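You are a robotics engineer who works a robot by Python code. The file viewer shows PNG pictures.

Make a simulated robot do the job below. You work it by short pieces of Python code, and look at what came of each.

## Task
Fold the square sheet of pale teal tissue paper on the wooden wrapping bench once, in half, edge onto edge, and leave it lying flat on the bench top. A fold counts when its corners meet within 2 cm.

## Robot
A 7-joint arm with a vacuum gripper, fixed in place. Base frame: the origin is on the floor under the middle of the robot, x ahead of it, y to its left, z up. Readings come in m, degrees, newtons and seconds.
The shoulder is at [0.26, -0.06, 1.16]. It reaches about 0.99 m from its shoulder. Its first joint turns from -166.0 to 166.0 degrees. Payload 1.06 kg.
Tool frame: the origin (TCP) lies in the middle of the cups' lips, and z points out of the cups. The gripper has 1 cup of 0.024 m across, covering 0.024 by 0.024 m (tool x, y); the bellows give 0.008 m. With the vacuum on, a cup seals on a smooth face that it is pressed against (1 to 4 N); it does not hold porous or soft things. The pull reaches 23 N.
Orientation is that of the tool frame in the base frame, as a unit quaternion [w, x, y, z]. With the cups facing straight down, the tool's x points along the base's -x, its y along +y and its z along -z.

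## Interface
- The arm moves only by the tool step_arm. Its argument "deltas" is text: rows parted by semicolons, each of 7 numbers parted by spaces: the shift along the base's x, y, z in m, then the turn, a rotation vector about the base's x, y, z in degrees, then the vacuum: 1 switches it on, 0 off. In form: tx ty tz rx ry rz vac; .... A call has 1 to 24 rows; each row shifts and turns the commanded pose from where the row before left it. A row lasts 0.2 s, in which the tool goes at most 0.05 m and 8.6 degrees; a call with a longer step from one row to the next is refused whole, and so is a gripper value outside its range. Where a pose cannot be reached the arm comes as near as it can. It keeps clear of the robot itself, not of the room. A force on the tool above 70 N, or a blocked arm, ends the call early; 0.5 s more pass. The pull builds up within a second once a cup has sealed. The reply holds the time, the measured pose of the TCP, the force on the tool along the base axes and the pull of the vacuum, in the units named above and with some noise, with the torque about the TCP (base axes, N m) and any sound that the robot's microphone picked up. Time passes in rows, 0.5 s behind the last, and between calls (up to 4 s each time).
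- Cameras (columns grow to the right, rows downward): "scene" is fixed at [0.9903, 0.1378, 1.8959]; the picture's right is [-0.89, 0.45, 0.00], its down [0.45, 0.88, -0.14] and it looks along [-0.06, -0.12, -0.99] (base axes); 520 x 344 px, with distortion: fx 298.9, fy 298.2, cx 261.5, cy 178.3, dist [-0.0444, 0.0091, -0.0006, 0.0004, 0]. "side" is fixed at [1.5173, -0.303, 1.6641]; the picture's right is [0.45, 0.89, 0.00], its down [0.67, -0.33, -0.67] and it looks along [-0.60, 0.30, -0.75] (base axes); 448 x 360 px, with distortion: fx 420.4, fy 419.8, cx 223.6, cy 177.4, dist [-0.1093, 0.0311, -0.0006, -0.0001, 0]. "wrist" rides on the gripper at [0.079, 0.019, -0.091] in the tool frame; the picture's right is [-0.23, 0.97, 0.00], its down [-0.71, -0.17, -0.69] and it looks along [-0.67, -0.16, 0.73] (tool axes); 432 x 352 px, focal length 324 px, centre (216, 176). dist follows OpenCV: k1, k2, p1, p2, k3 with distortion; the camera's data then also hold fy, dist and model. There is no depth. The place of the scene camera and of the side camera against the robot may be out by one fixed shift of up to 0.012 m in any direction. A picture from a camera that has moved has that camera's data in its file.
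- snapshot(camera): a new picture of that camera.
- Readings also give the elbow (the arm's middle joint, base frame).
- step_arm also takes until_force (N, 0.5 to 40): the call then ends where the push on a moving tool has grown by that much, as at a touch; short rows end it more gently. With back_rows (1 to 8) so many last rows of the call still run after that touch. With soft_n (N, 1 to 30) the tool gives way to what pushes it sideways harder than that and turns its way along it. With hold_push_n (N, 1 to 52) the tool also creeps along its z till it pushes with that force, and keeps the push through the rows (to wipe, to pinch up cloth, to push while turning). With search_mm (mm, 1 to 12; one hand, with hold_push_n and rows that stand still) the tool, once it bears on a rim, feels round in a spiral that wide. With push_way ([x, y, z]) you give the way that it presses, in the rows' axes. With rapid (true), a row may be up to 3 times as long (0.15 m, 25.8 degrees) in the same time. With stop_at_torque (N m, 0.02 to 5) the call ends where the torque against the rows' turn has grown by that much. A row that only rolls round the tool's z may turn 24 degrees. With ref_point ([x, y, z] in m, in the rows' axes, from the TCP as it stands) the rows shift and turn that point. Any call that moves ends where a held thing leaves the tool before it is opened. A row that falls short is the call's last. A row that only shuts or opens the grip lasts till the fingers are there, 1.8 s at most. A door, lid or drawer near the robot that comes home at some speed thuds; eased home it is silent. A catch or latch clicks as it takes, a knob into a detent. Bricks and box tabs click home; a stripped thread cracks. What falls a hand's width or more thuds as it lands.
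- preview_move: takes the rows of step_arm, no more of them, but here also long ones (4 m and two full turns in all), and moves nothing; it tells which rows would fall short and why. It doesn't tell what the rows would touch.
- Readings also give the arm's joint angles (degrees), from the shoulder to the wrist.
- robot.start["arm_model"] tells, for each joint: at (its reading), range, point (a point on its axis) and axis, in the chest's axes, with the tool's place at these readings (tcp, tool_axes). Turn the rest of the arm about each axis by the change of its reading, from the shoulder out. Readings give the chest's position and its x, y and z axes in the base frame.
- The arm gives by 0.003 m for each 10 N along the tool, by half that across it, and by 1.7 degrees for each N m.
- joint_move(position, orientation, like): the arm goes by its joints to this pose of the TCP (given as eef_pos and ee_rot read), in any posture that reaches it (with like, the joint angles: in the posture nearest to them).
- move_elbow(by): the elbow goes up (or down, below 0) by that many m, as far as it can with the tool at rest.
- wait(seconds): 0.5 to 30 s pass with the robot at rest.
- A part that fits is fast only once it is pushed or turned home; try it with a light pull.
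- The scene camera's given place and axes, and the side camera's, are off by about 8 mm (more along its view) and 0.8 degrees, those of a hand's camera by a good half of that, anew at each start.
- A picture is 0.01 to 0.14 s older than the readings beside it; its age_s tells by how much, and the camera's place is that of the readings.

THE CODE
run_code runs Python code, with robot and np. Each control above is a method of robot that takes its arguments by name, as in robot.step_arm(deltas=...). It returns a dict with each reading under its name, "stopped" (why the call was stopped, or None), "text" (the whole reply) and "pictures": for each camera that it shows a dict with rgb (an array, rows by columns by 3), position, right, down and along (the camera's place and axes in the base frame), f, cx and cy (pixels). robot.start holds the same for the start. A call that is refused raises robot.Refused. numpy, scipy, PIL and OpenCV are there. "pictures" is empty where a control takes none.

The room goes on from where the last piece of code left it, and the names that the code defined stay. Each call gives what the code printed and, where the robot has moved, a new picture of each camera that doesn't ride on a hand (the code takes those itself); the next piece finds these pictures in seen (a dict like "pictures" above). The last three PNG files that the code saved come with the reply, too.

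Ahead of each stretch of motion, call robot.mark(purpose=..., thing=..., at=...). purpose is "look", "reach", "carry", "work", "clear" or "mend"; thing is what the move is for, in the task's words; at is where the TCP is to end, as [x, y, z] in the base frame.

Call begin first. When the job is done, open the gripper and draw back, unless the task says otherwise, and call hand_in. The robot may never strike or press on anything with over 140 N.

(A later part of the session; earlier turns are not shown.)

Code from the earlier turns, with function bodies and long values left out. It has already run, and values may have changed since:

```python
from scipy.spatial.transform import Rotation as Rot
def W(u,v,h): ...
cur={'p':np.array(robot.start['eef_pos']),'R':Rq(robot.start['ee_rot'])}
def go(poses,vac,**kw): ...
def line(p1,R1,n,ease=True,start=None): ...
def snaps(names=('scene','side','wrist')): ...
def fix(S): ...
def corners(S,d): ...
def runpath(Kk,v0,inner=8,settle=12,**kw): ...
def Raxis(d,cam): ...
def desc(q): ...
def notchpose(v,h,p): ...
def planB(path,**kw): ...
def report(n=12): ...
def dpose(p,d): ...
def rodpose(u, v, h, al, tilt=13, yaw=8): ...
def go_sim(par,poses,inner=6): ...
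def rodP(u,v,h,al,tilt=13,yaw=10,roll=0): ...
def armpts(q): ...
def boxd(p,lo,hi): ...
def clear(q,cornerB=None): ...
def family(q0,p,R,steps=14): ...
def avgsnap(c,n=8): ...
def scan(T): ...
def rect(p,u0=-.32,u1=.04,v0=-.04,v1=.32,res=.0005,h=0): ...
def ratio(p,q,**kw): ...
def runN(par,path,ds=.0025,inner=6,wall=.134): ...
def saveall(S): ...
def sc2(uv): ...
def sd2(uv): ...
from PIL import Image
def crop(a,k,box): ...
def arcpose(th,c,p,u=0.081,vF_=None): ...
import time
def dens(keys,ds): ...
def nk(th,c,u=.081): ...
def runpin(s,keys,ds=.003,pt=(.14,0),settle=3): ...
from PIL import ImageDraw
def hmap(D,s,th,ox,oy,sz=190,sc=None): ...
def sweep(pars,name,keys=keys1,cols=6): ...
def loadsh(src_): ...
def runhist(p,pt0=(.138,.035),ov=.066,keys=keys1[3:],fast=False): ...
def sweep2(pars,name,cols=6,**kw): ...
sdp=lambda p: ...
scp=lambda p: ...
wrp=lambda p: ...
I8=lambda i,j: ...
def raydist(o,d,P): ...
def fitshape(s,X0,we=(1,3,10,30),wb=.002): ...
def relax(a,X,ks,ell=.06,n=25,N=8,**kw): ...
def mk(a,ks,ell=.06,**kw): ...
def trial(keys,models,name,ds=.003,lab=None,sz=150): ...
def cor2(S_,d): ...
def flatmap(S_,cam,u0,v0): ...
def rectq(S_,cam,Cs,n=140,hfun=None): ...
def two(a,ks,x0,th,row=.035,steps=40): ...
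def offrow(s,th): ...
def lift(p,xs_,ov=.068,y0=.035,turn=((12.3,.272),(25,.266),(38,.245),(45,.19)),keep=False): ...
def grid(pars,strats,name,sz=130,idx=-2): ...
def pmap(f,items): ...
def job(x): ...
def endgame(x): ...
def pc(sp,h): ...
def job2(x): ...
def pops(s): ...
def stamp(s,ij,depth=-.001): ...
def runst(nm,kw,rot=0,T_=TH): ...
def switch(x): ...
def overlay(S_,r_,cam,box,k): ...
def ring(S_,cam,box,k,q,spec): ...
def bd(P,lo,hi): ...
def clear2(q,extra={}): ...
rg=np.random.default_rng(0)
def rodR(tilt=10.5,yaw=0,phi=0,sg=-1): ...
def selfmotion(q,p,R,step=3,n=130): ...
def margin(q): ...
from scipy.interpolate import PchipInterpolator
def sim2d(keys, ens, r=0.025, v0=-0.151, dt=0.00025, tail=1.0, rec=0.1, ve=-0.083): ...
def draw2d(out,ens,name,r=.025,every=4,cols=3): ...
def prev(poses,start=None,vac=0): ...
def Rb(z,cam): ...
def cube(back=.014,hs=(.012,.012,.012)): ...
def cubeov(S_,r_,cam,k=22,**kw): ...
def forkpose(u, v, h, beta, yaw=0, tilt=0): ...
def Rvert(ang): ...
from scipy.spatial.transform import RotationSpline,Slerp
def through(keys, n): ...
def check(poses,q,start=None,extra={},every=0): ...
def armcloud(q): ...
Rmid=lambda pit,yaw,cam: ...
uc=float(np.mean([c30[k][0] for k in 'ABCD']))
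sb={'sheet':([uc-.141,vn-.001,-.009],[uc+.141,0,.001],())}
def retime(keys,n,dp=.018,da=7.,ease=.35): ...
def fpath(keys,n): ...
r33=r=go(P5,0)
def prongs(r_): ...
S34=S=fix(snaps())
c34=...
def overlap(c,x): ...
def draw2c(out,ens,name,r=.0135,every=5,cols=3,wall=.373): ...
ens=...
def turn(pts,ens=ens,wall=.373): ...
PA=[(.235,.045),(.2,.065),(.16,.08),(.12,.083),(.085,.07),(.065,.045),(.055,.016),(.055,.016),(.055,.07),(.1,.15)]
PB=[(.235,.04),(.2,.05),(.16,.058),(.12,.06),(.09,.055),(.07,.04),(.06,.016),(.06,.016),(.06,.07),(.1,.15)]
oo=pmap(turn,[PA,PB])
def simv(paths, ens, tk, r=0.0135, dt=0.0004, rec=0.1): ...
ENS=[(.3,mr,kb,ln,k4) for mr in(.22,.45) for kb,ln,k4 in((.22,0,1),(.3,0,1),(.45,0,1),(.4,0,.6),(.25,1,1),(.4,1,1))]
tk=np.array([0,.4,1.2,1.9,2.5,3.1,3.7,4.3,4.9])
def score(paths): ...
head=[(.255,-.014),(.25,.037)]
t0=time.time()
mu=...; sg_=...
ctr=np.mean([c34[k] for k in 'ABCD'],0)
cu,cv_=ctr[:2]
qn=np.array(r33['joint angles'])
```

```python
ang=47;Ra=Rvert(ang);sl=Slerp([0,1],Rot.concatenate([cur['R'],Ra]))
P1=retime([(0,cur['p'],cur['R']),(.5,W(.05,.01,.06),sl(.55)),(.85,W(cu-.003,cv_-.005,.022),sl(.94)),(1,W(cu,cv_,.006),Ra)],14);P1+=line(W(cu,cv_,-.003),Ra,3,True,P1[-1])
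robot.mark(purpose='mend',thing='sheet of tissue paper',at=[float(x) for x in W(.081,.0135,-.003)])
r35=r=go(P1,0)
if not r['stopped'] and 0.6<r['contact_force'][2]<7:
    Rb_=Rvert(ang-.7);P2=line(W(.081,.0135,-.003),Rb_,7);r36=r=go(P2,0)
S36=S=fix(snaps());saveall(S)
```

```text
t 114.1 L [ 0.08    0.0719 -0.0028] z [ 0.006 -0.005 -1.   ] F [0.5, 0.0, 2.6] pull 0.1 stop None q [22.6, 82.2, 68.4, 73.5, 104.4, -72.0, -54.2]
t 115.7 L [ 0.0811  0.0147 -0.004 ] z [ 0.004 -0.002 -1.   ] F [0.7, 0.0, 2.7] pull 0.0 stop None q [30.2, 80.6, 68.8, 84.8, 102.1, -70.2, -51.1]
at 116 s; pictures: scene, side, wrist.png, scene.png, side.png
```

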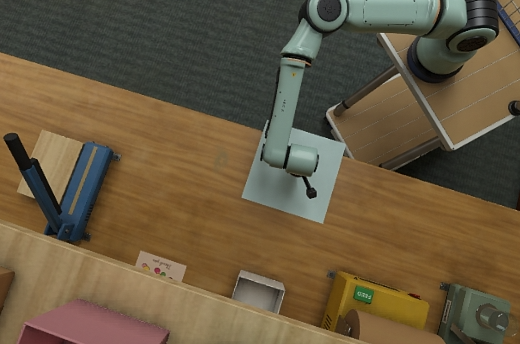

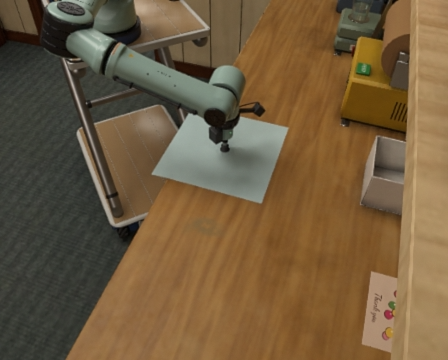

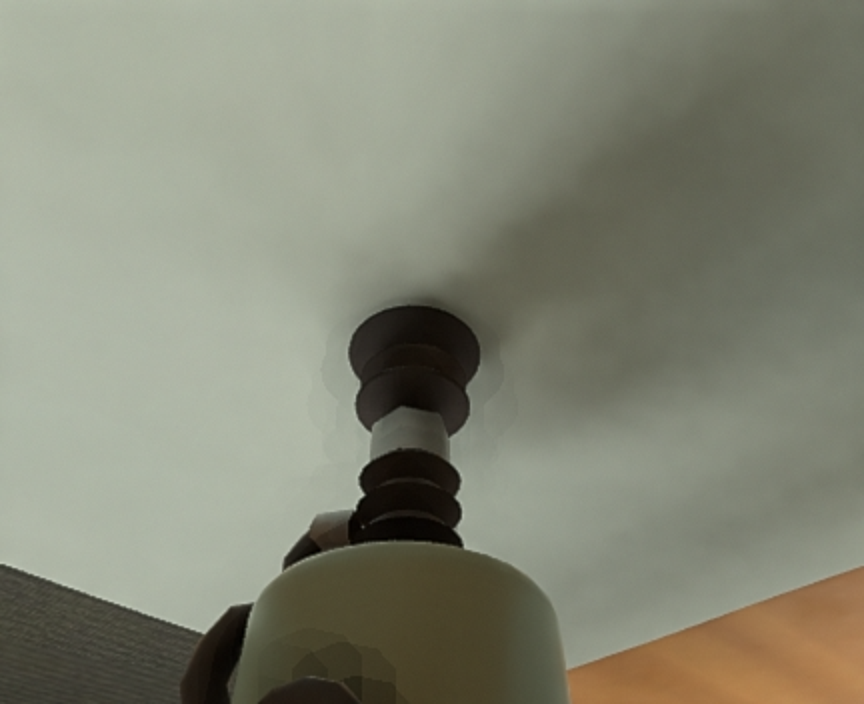

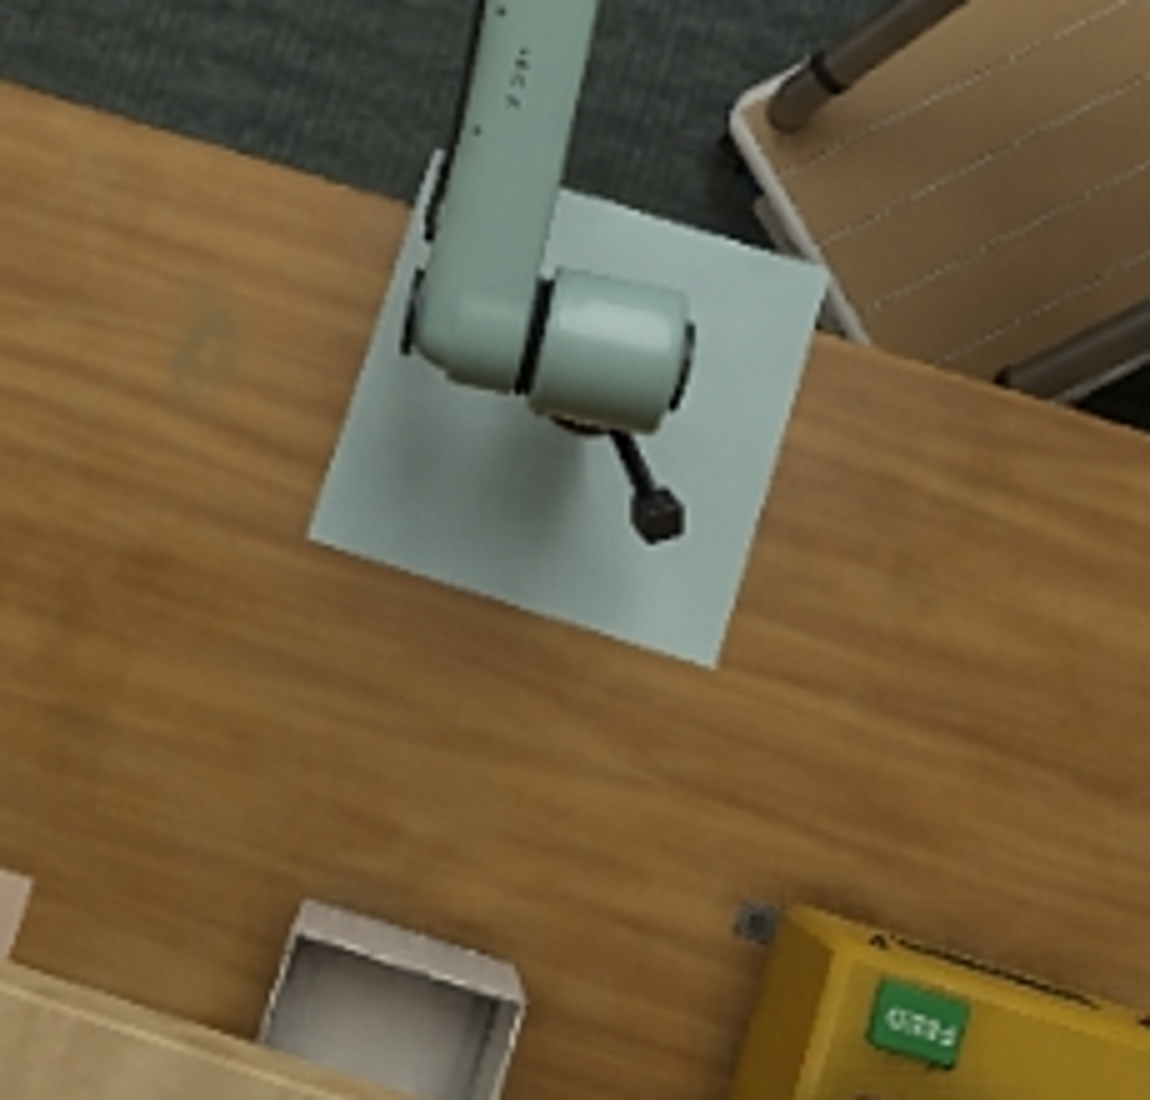

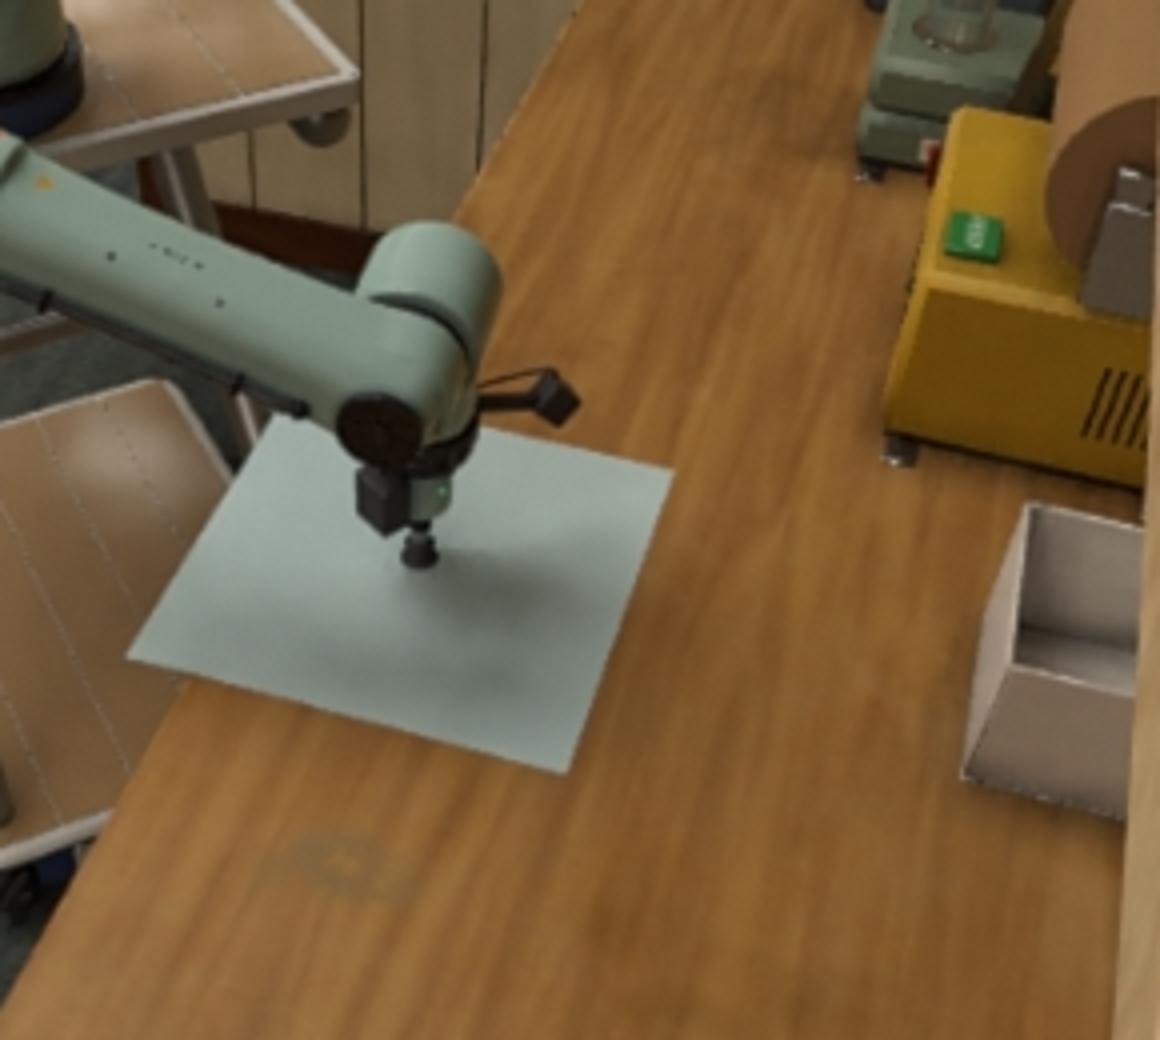

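```python
c36=corners(S36,{'C':((716,668),(674,469)),'D':((307,538),(566,773))});vF0=float((c36['C'][1]+c36['D'][1])/2);vn=vF0-.281;uc=float((c36['C'][0]+c36['D'][0])/2);print(uc,vn)
sb={'sheet':([uc-.141,vn-.001,-.009],[uc+.141,0,.001],())}
F0=forkpose(uc,-.168,.018,14);F1=forkpose(uc,-.145,-.027,-3);sl=Slerp([0,1],Rot.concatenate([cur['R'],F0[1]]))
P3=retime([(0,cur['p'],cur['R']),(.1,W(.078,.009,.022),sl(.04)),(.36,W(.055,-.05,.045),sl(.4)),(.56,W(.035,-.125,.045),sl(.78)),(.74,*F0),(.86,*forkpose(uc,-.162,-.02,1)),(.93,*F1),(1,*forkpose(uc,-.11,-.026,-5))],20)
q3=check(P3,np.array(r36['joint angles']),None,sb)
P4=fpath([(0,uc,-.11,-.026,-5),(.1,uc,-.105,-.014,-5),(.42,uc,-.104,.016,-4),(.58,uc,-.096,.033,0),(.75,uc,-.072,.037,8),(1,uc,-.025,.037,13)],20)
q4=check(P4,q3,P3[-1])
PS=fpath([(0,uc,-.025,.037,13),(1,uc,.125,.037,13)],10);q5=check(PS,q4,P4[-1])
PT_=fpath([(0,uc,.125,.037,13),(1,uc,.172,.052,13),(2,uc,.208,.085,18),(3,uc,.243,.07,28),(4,uc,.269,.063,40),(5,uc,.284,.044,48),(6,uc,.289,.018,52)],24);check(PT_,q5,PS[-1],{},4)
```

```text
C [ 0.2207  0.153  -0.0018] [0.0003 0.0003]
D [-0.0604  0.1524 -0.0009] [0.0001 0.0001]
0.08012037733303799 -0.12827059134832935
step 0.022 6.9 margin 7 dq 11 err 0.0000 {'bench': (0.005, 'tool', 0), 'cart': (0.101, 'upper', 19), 'box': (0.275, 'cam', 0), 'disp': (0.233, 'cam', 0), 'shelf': (0.281, 'fend', 0), 'sheet': (0.004, 'tool', 0)} 
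   q [ 52  95  52 129 -34 -90  15] elbow [-0.01 -0.49  0.2 ] wrist [ 0.158 -0.24  -0.037] fore-end [ 0.18  -0.221  0.024]
step 0.011 2.7 margin 14 dq 3 err 0.0000 {'bench': (0.009, 'cam', 1), 'cart': (0.104, 'upper', 0), 'box': (0.383, 'cam', 19), 'disp': (0.319, 'cam', 19), 'shelf': (0.418, 'cam', 19)} 
   q [ 42  84  65 124  -3 -84   0] elbow [-0.01 -0.41  0.28] wrist [ 0.158 -0.152  0.066] fore-end [ 0.169 -0.125  0.128]
step 0.015 0.0 margin 25 dq 3 err 0.0000 {'bench': (0.018, 'wrist', 3), 'cart': (0.129, 'upper', 9), 'box': (0.233, 'cam', 9), 'disp': (0.193, 'cam', 9), 'shelf': (0.294, 'fend', 9)} 
   q [ 26  88  70 101   2 -77  -4] elbow [ 0.03 -0.3   0.26] wrist [ 0.158 -0.002  0.066] fore-end [0.166 0.021 0.13 ]
    0 q [ 24  89  70  98   3 -76  -5] elbow [ 0.03 -0.29  0.26] wrist [0.158 0.011 0.069] fore-end [0.165 0.033 0.132]
    4 q [ 20  88  73  91   6 -73  -8] elbow [ 0.05 -0.26  0.26] wrist [0.158 0.055 0.09 ] fore-end [0.163 0.075 0.155]
    8 q [ 15  85  74  83  16 -68 -17] elbow [ 0.06 -0.23  0.28] wrist [0.158 0.095 0.128] fore-end [0.155 0.115 0.193]
    12 q [  9  85  73  71  26 -64 -31] elbow [ 0.09 -0.2   0.28] wrist [0.158 0.139 0.135] fore-end [0.145 0.159 0.199]
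    16 q [  4  86  73  59  36 -62 -48] elbow [ 0.12 -0.17  0.28] wrist [0.158 0.177 0.147] fore-end [0.133 0.194 0.208]
    20 q [  0  88  74  50  41 -62 -58] elbow [ 0.14 -0.15  0.26] wrist [0.158 0.201 0.137] fore-end [0.127 0.215 0.196]
step 0.014 3.2 margin 28 dq 5 err 0.0000 {'bench': (0.002, 'cam', 23), 'cart': (0.126, 'upper', 23), 'box': (0.067, 'cam', 22), 'disp': (0.102, 'wrist', 23), 'shelf': (0.092, 'fend', 20)} 
   q [ -2  90  73  46  41 -61 -61] elbow [ 0.15 -0.14  0.25] wrist [0.158 0.209 0.121] fore-end [0.125 0.222 0.178]
at 116 s; pictures: none, as the robot has not moved
```

```python
robot.mark(purpose='reach',thing='sheet of tissue paper',at=[float(x) for x in P3[-1][0]])
r37=r=go(P3,0);cl=clear2(np.array(r['joint angles']),sb);print(cl)
if not r['stopped'] and np.linalg.norm(np.array(r['eef_pos'])-P3[-1][0])<.005:
    robot.mark(purpose='work',thing='sheet of tissue paper',at=[float(x) for x in P4[-1][0]])
    r38=r=go(P4,0)
S38=S=fix(snaps());saveall(S)
```

```text
t 120.1 L [ 0.0108 -0.1074 -0.0281] z [-0.746  0.664  0.049] F [-0.2, -0.1, -0.2] pull 0.1 stop None q [51.4, 94.8, 51.5, 129.2, -32.9, -91.2, 15.7]
{'bench': (0.013, 'cam'), 'cart': (0.104, 'upper'), 'box': (0.47, 'cam'), 'disp': (0.4, 'cam'), 'shelf': (0.523, 'cam'), 'sheet': (0.004, 'cam')}
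t 124.4 L [ 0.0104 -0.02    0.0356] z [-0.746  0.648 -0.154] F [0.7, 0.2, 0.1] pull 0.0 stop None q [41.0, 83.7, 64.4, 124.0, -2.4, -84.3, 1.1]
at 124 s; pictures: scene, side, wrist.png, scene.png, side.png
```

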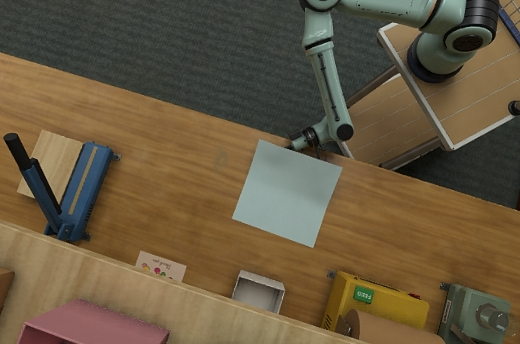

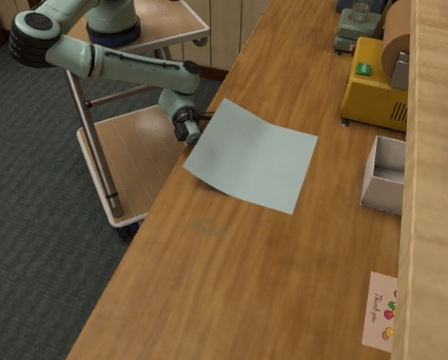

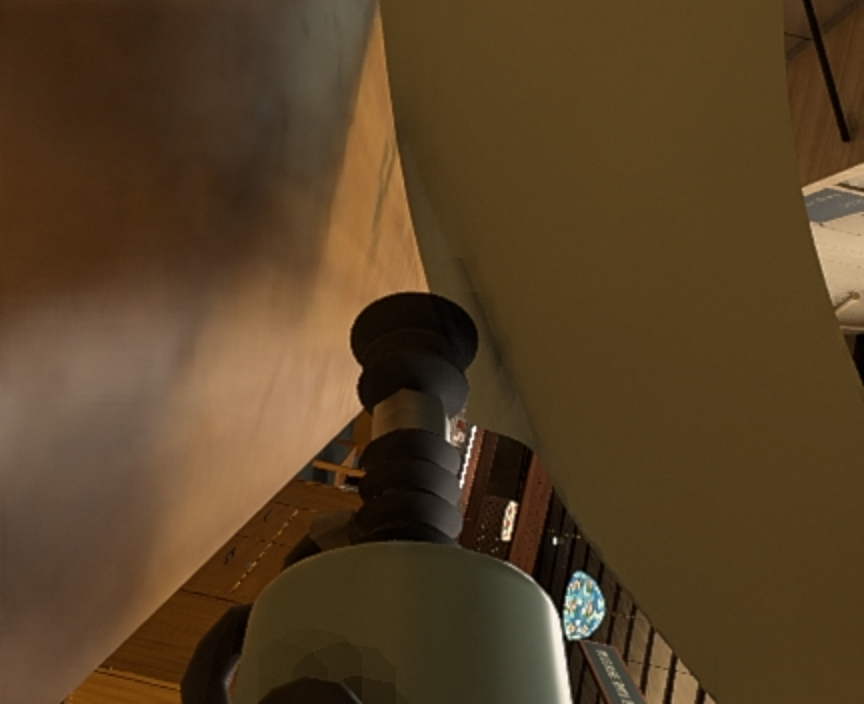

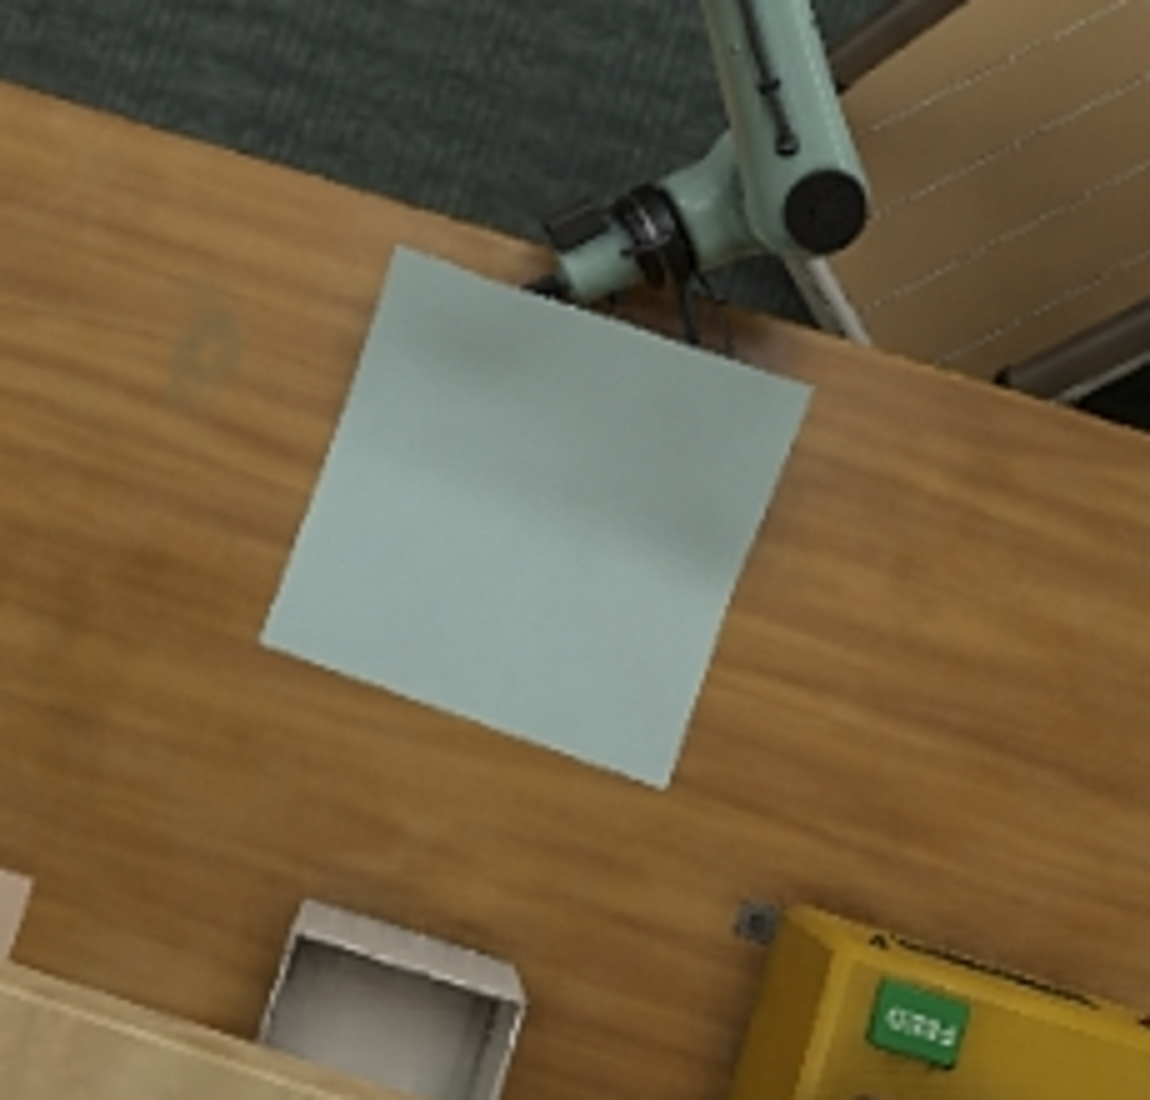

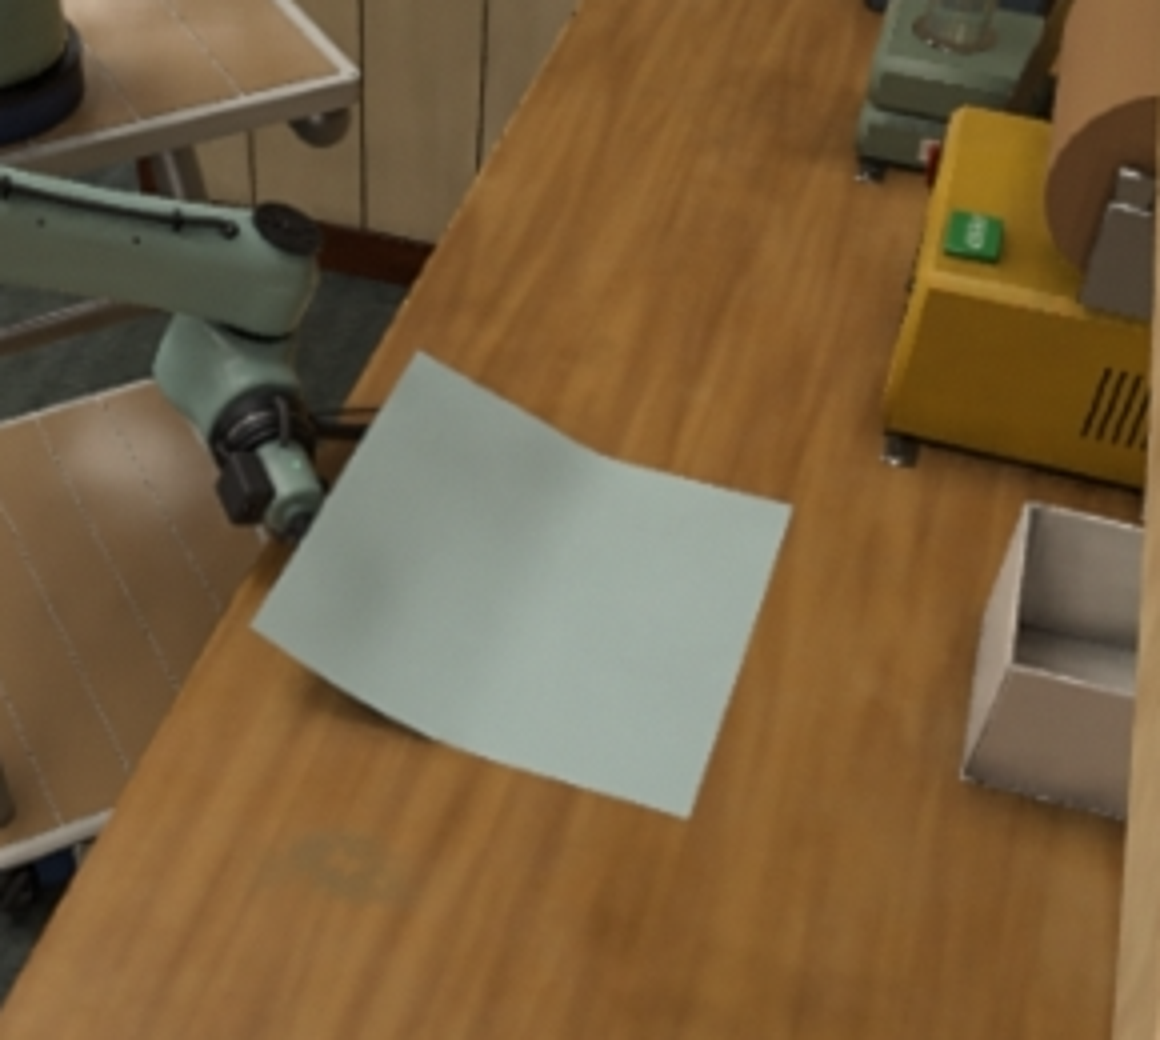

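```python
c38=corners(S38,{'A':((397,244),(250,626)),'B':((814,387),(419,351)),'C':((667,790),(793,507)),'D':((258,641),(689,819))})
def yawof(c): return float(np.degrees(np.arctan2(*(c['C']-c['D'])[[1,0]])))
print(prongs(r38),yawof(c38),(c38['C']+c38['D'])/2)
PS=fpath([(0,uc,-.025,.037,13,0),(1,uc+.004,.06,.037,13,-2.5)],9);check(PS,np.array(r38['joint angles']))
robot.mark(purpose='work',thing='sheet of tissue paper',at=[float(x) for x in forkpose(uc+.004,.115,.037,13)[0]])
r39=r=go(PS,0)
S39=S=fix(snaps());saveall(S)
```

```text
A [-0.0592 -0.0413  0.0542] [0.0004 0.0004]
B [ 0.2205 -0.0326  0.0513] [0.0009 0.0009]
C [ 0.2128  0.2378 -0.004 ] [0. 0.]
D [-0.07    0.2268 -0.0006] [0.0006 0.0006]
(array([ 0.01265073, -0.02199301,  0.03610545]), array([ 0.14645671, -0.02148   ,  0.03672753])) 2.2260853482473393 [ 0.07136306  0.23231626 -0.00230649]
step 0.010 0.3 margin 24 dq 1 err 0.0000 {'bench': (0.018, 'wrist', 4), 'cart': (0.134, 'upper', 8), 'box': (0.298, 'tool', 8), 'disp': (0.245, 'cam', 8), 'shelf': (0.353, 'cam', 8)} 
   q [ 32  86  67 112   0 -78  -1] elbow [ 0.01 -0.34  0.28] wrist [ 0.157 -0.07   0.066] fore-end [ 0.168 -0.045  0.129]
t 126.6 L [0.0157 0.0659 0.0359] z [-0.715  0.681 -0.158] F [1.8, 0.4, -0.2] pull 0.1 stop None q [32.5, 85.5, 67.1, 112.2, 0.4, -78.5, -1.2]
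at 127 s; pictures: scene, side, wrist.png, scene.png, side.png
```

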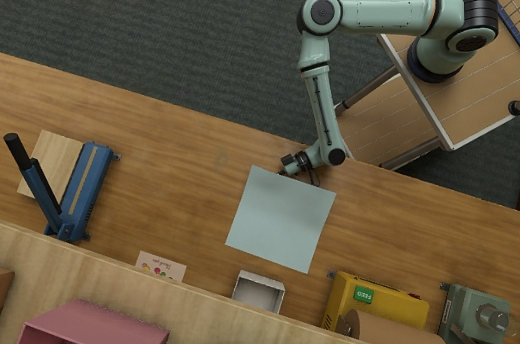

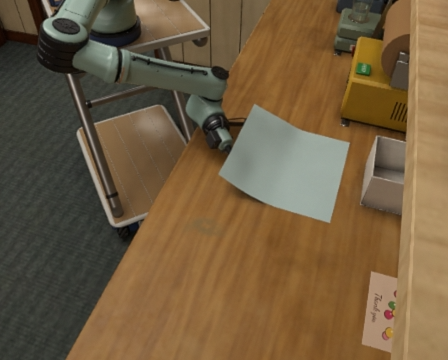

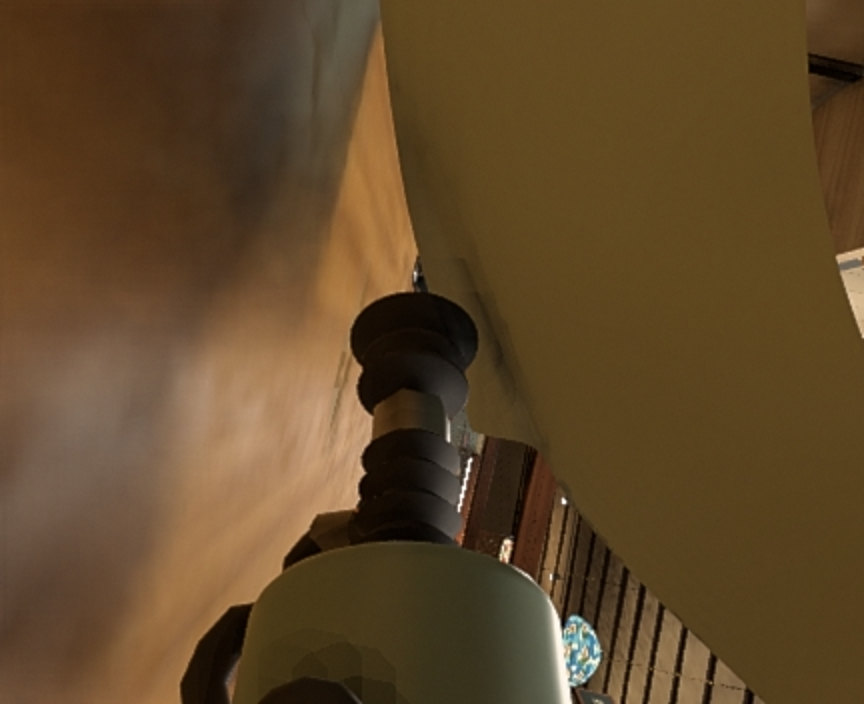

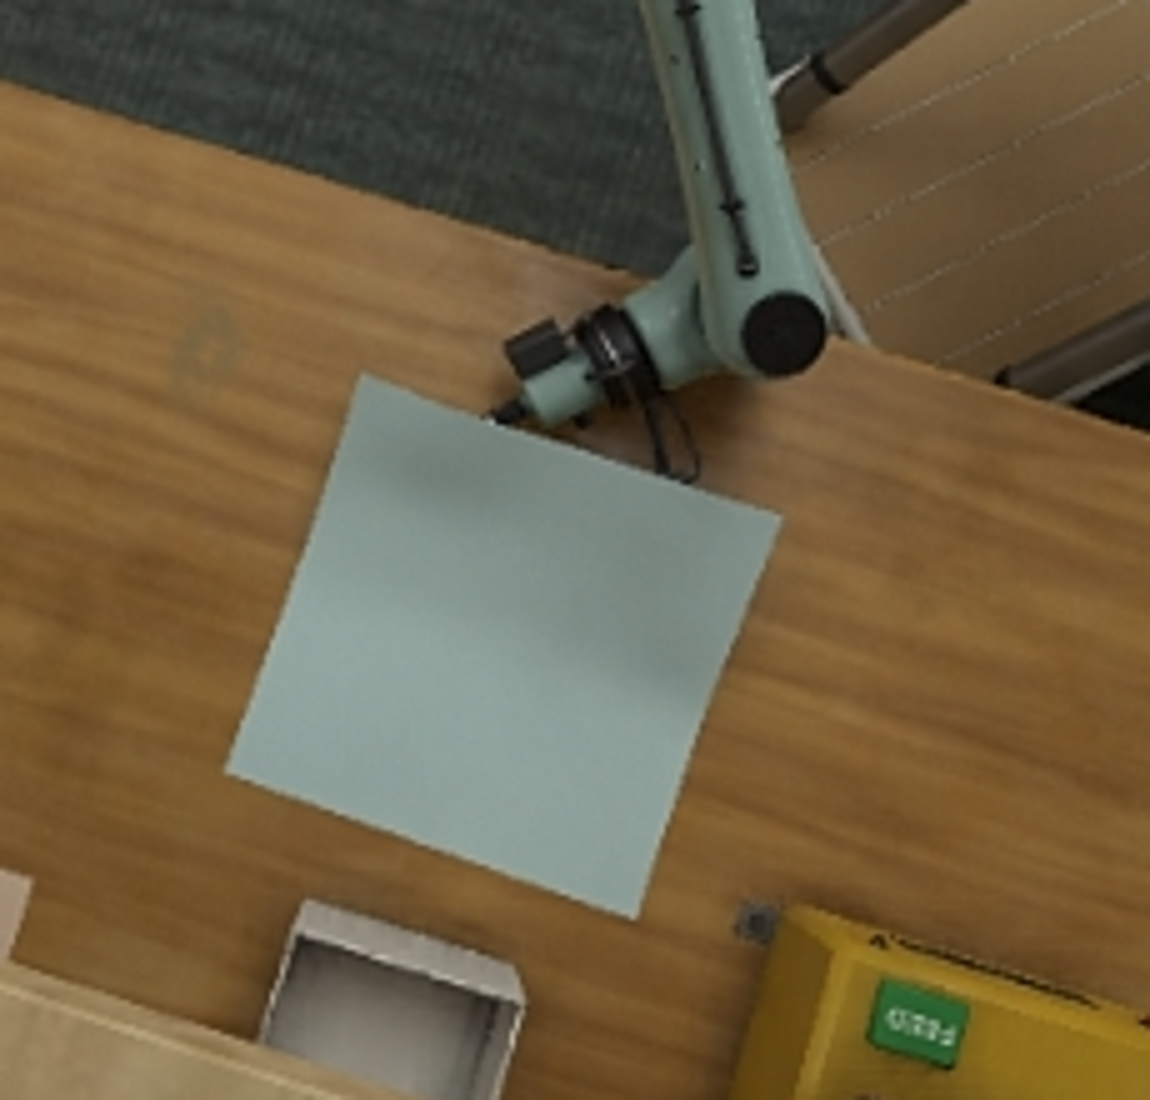

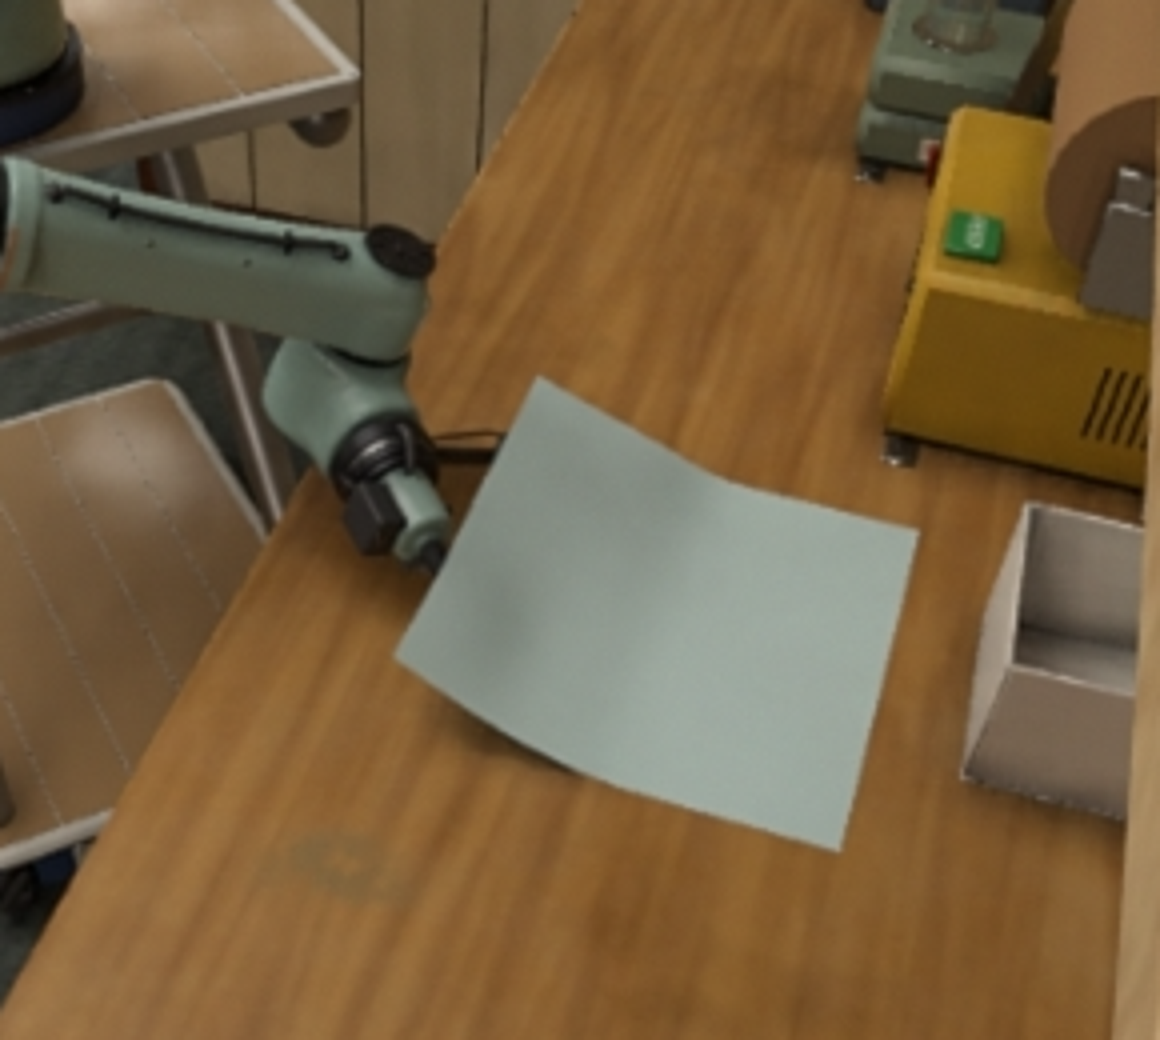

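```python
c39=corners(S39,{'A':((362,372),(394,658)),'B':((783,517),(540,376)),'C':((636,921),(919,532)),'D':((224,771),(839,852))})
print(prongs(r39),yawof(c39),(c39['C']+c39['D'])/2)
vF=.372
PS=fpath([(0,uc+.004,.06,.037,13,-2.5),(.55,uc+.004,.113,.037,13,-1),(1,uc+.003,vF-.225,.05,13,0)],12);check(PS,np.array(r39['joint angles']))
robot.mark(purpose='work',thing='sheet of tissue paper',at=[float(x) for x in PS[-1][0]])
r40=r=go(PS,0)
S40=S=fix(snaps());saveall(S)
```

```text
A [-0.0551  0.0448  0.0537] [0.0007 0.0007]
B [0.2247 0.0525 0.049 ] [0.0008 0.0008]
C [ 0.2174  0.3232 -0.0041] [0.0003 0.0003]
D [-0.0649  0.3127 -0.0011] [0. 0.]
(array([0.01785659, 0.06381347, 0.03641757]), array([0.15154445, 0.05832023, 0.03785659])) 2.132261404885724 [ 0.07624553  0.31794483 -0.00261532]
step 0.009 0.2 margin 31 dq 1 err 0.0000 {'bench': (0.018, 'wrist', 0), 'cart': (0.131, 'upper', 5), 'box': (0.211, 'cam', 11), 'disp': (0.175, 'cam', 11), 'shelf': (0.268, 'fend', 11)} 
   q [ 23  87  70  97   5 -76  -5] elbow [ 0.03 -0.28  0.27] wrist [0.161 0.02  0.079] fore-end [0.168 0.043 0.143]
t 129.5 L [0.0138 0.1489 0.0482] z [-0.742  0.653 -0.152] F [0.6, 0.1, 0.5] pull 0.0 stop None q [22.8, 86.9, 70.3, 97.6, 4.8, -75.7, -4.7]
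at 129 s; pictures: scene, side, wrist.png, scene.png, side.png
```

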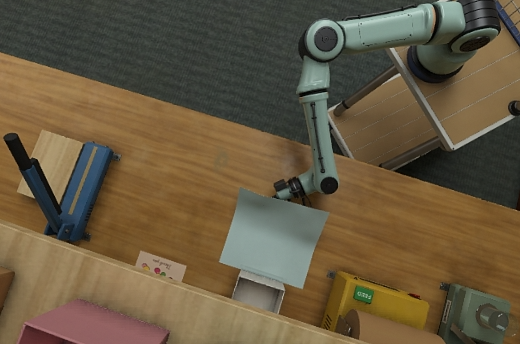

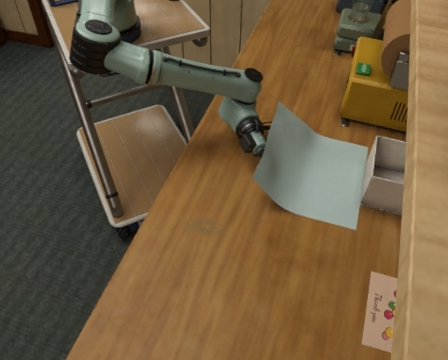

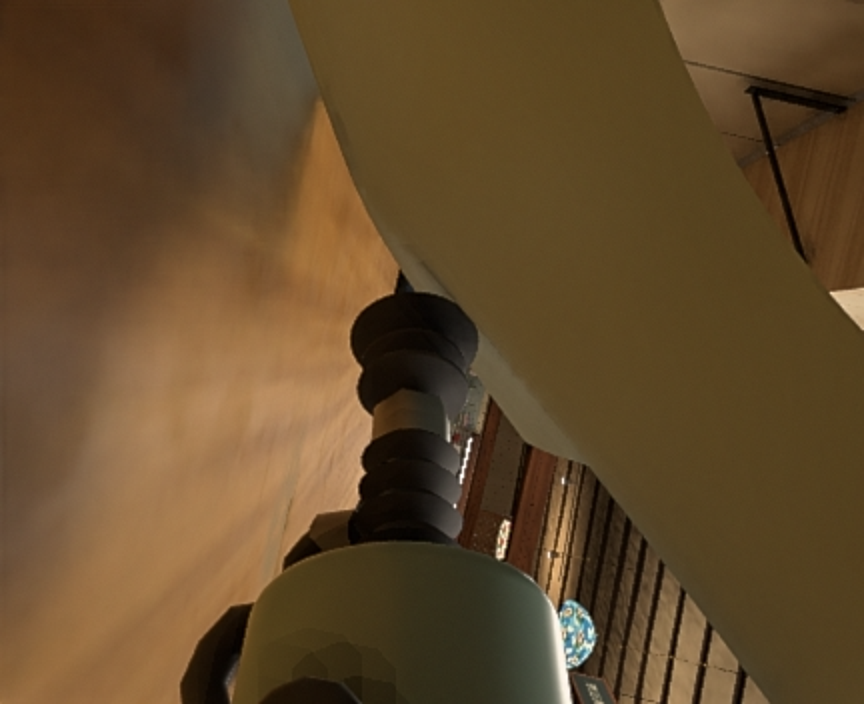

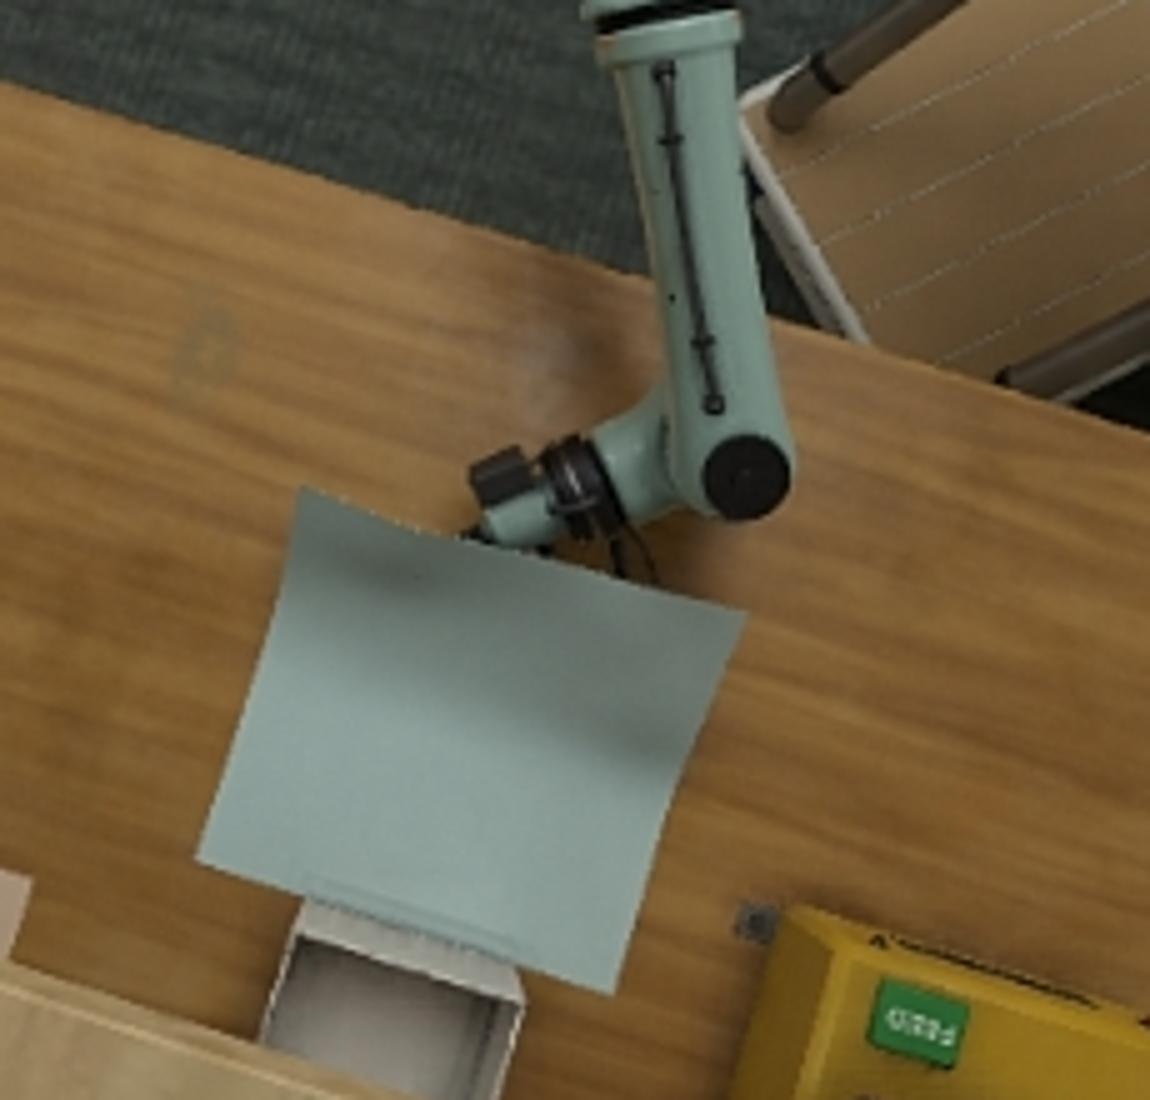

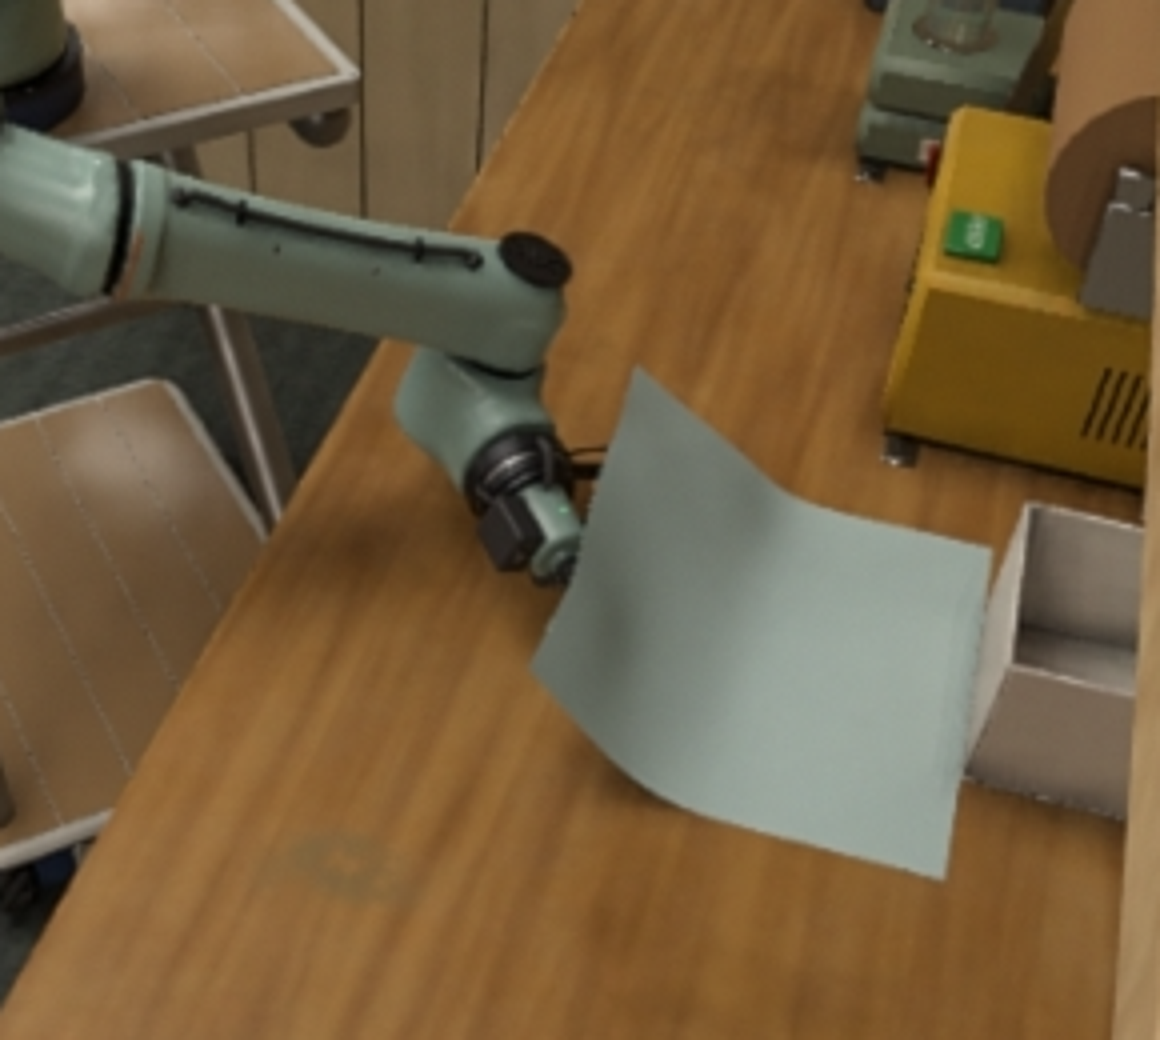

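```python
c40=corners(S40,{'A':((302,485),(531,667)),'B':((747,614),(637,364)),'C':((613,996),(992,549)),'D':((195,858),(945,881))})
print(prongs(r40),yawof(c40),(c40['C']+c40['D'])/2)
uf=uc+.002
PS=fpath([(0,uc+.003,vF-.225,.05,13,0),(.5,uf,vF-.205,.066,14,0),(1,uf,vF-.18,.08,16,0)],8);check(PS,np.array(r40['joint angles']))
robot.mark(purpose='work',thing='sheet of tissue paper',at=[float(x) for x in PS[-1][0]])
r41=r=go(PS,0)
S41=S=fix(snaps());saveall(S)
```

```text
A [-0.0656  0.1267  0.0871] [0.0005 0.0005]
B [0.212  0.1197 0.0861] [0.0001 0.0001]
C [ 0.2167  0.3723 -0.0033] [0.0005 0.0005]
D [-0.0654  0.3719 -0.0015] [0.0008 0.0008]
(array([0.01602018, 0.1469874 , 0.04869942]), array([0.14982781, 0.14675383, 0.04909135])) 0.08071178683604001 [ 0.07566707  0.37211255 -0.00242689]
step 0.007 0.6 margin 31 dq 1 err 0.0000 {'bench': (0.037, 'tool', 0), 'cart': (0.133, 'upper', 0), 'box': (0.166, 'cam', 7), 'disp': (0.149, 'cam', 7), 'shelf': (0.212, 'fend', 7)} 
   q [ 18  85  73  89  11 -71 -11] elbow [ 0.05 -0.25  0.29] wrist [0.16  0.067 0.116] fore-end [0.163 0.088 0.181]
t 131.5 L [0.0125 0.1953 0.0796] z [-0.743  0.641 -0.193] F [-0.1, -0.4, -0.2] pull 0.0 stop None q [18.3, 85.0, 73.3, 89.2, 11.7, -71.3, -11.3]
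at 132 s; pictures: scene, side, wrist.png, scene.png, side.png
```

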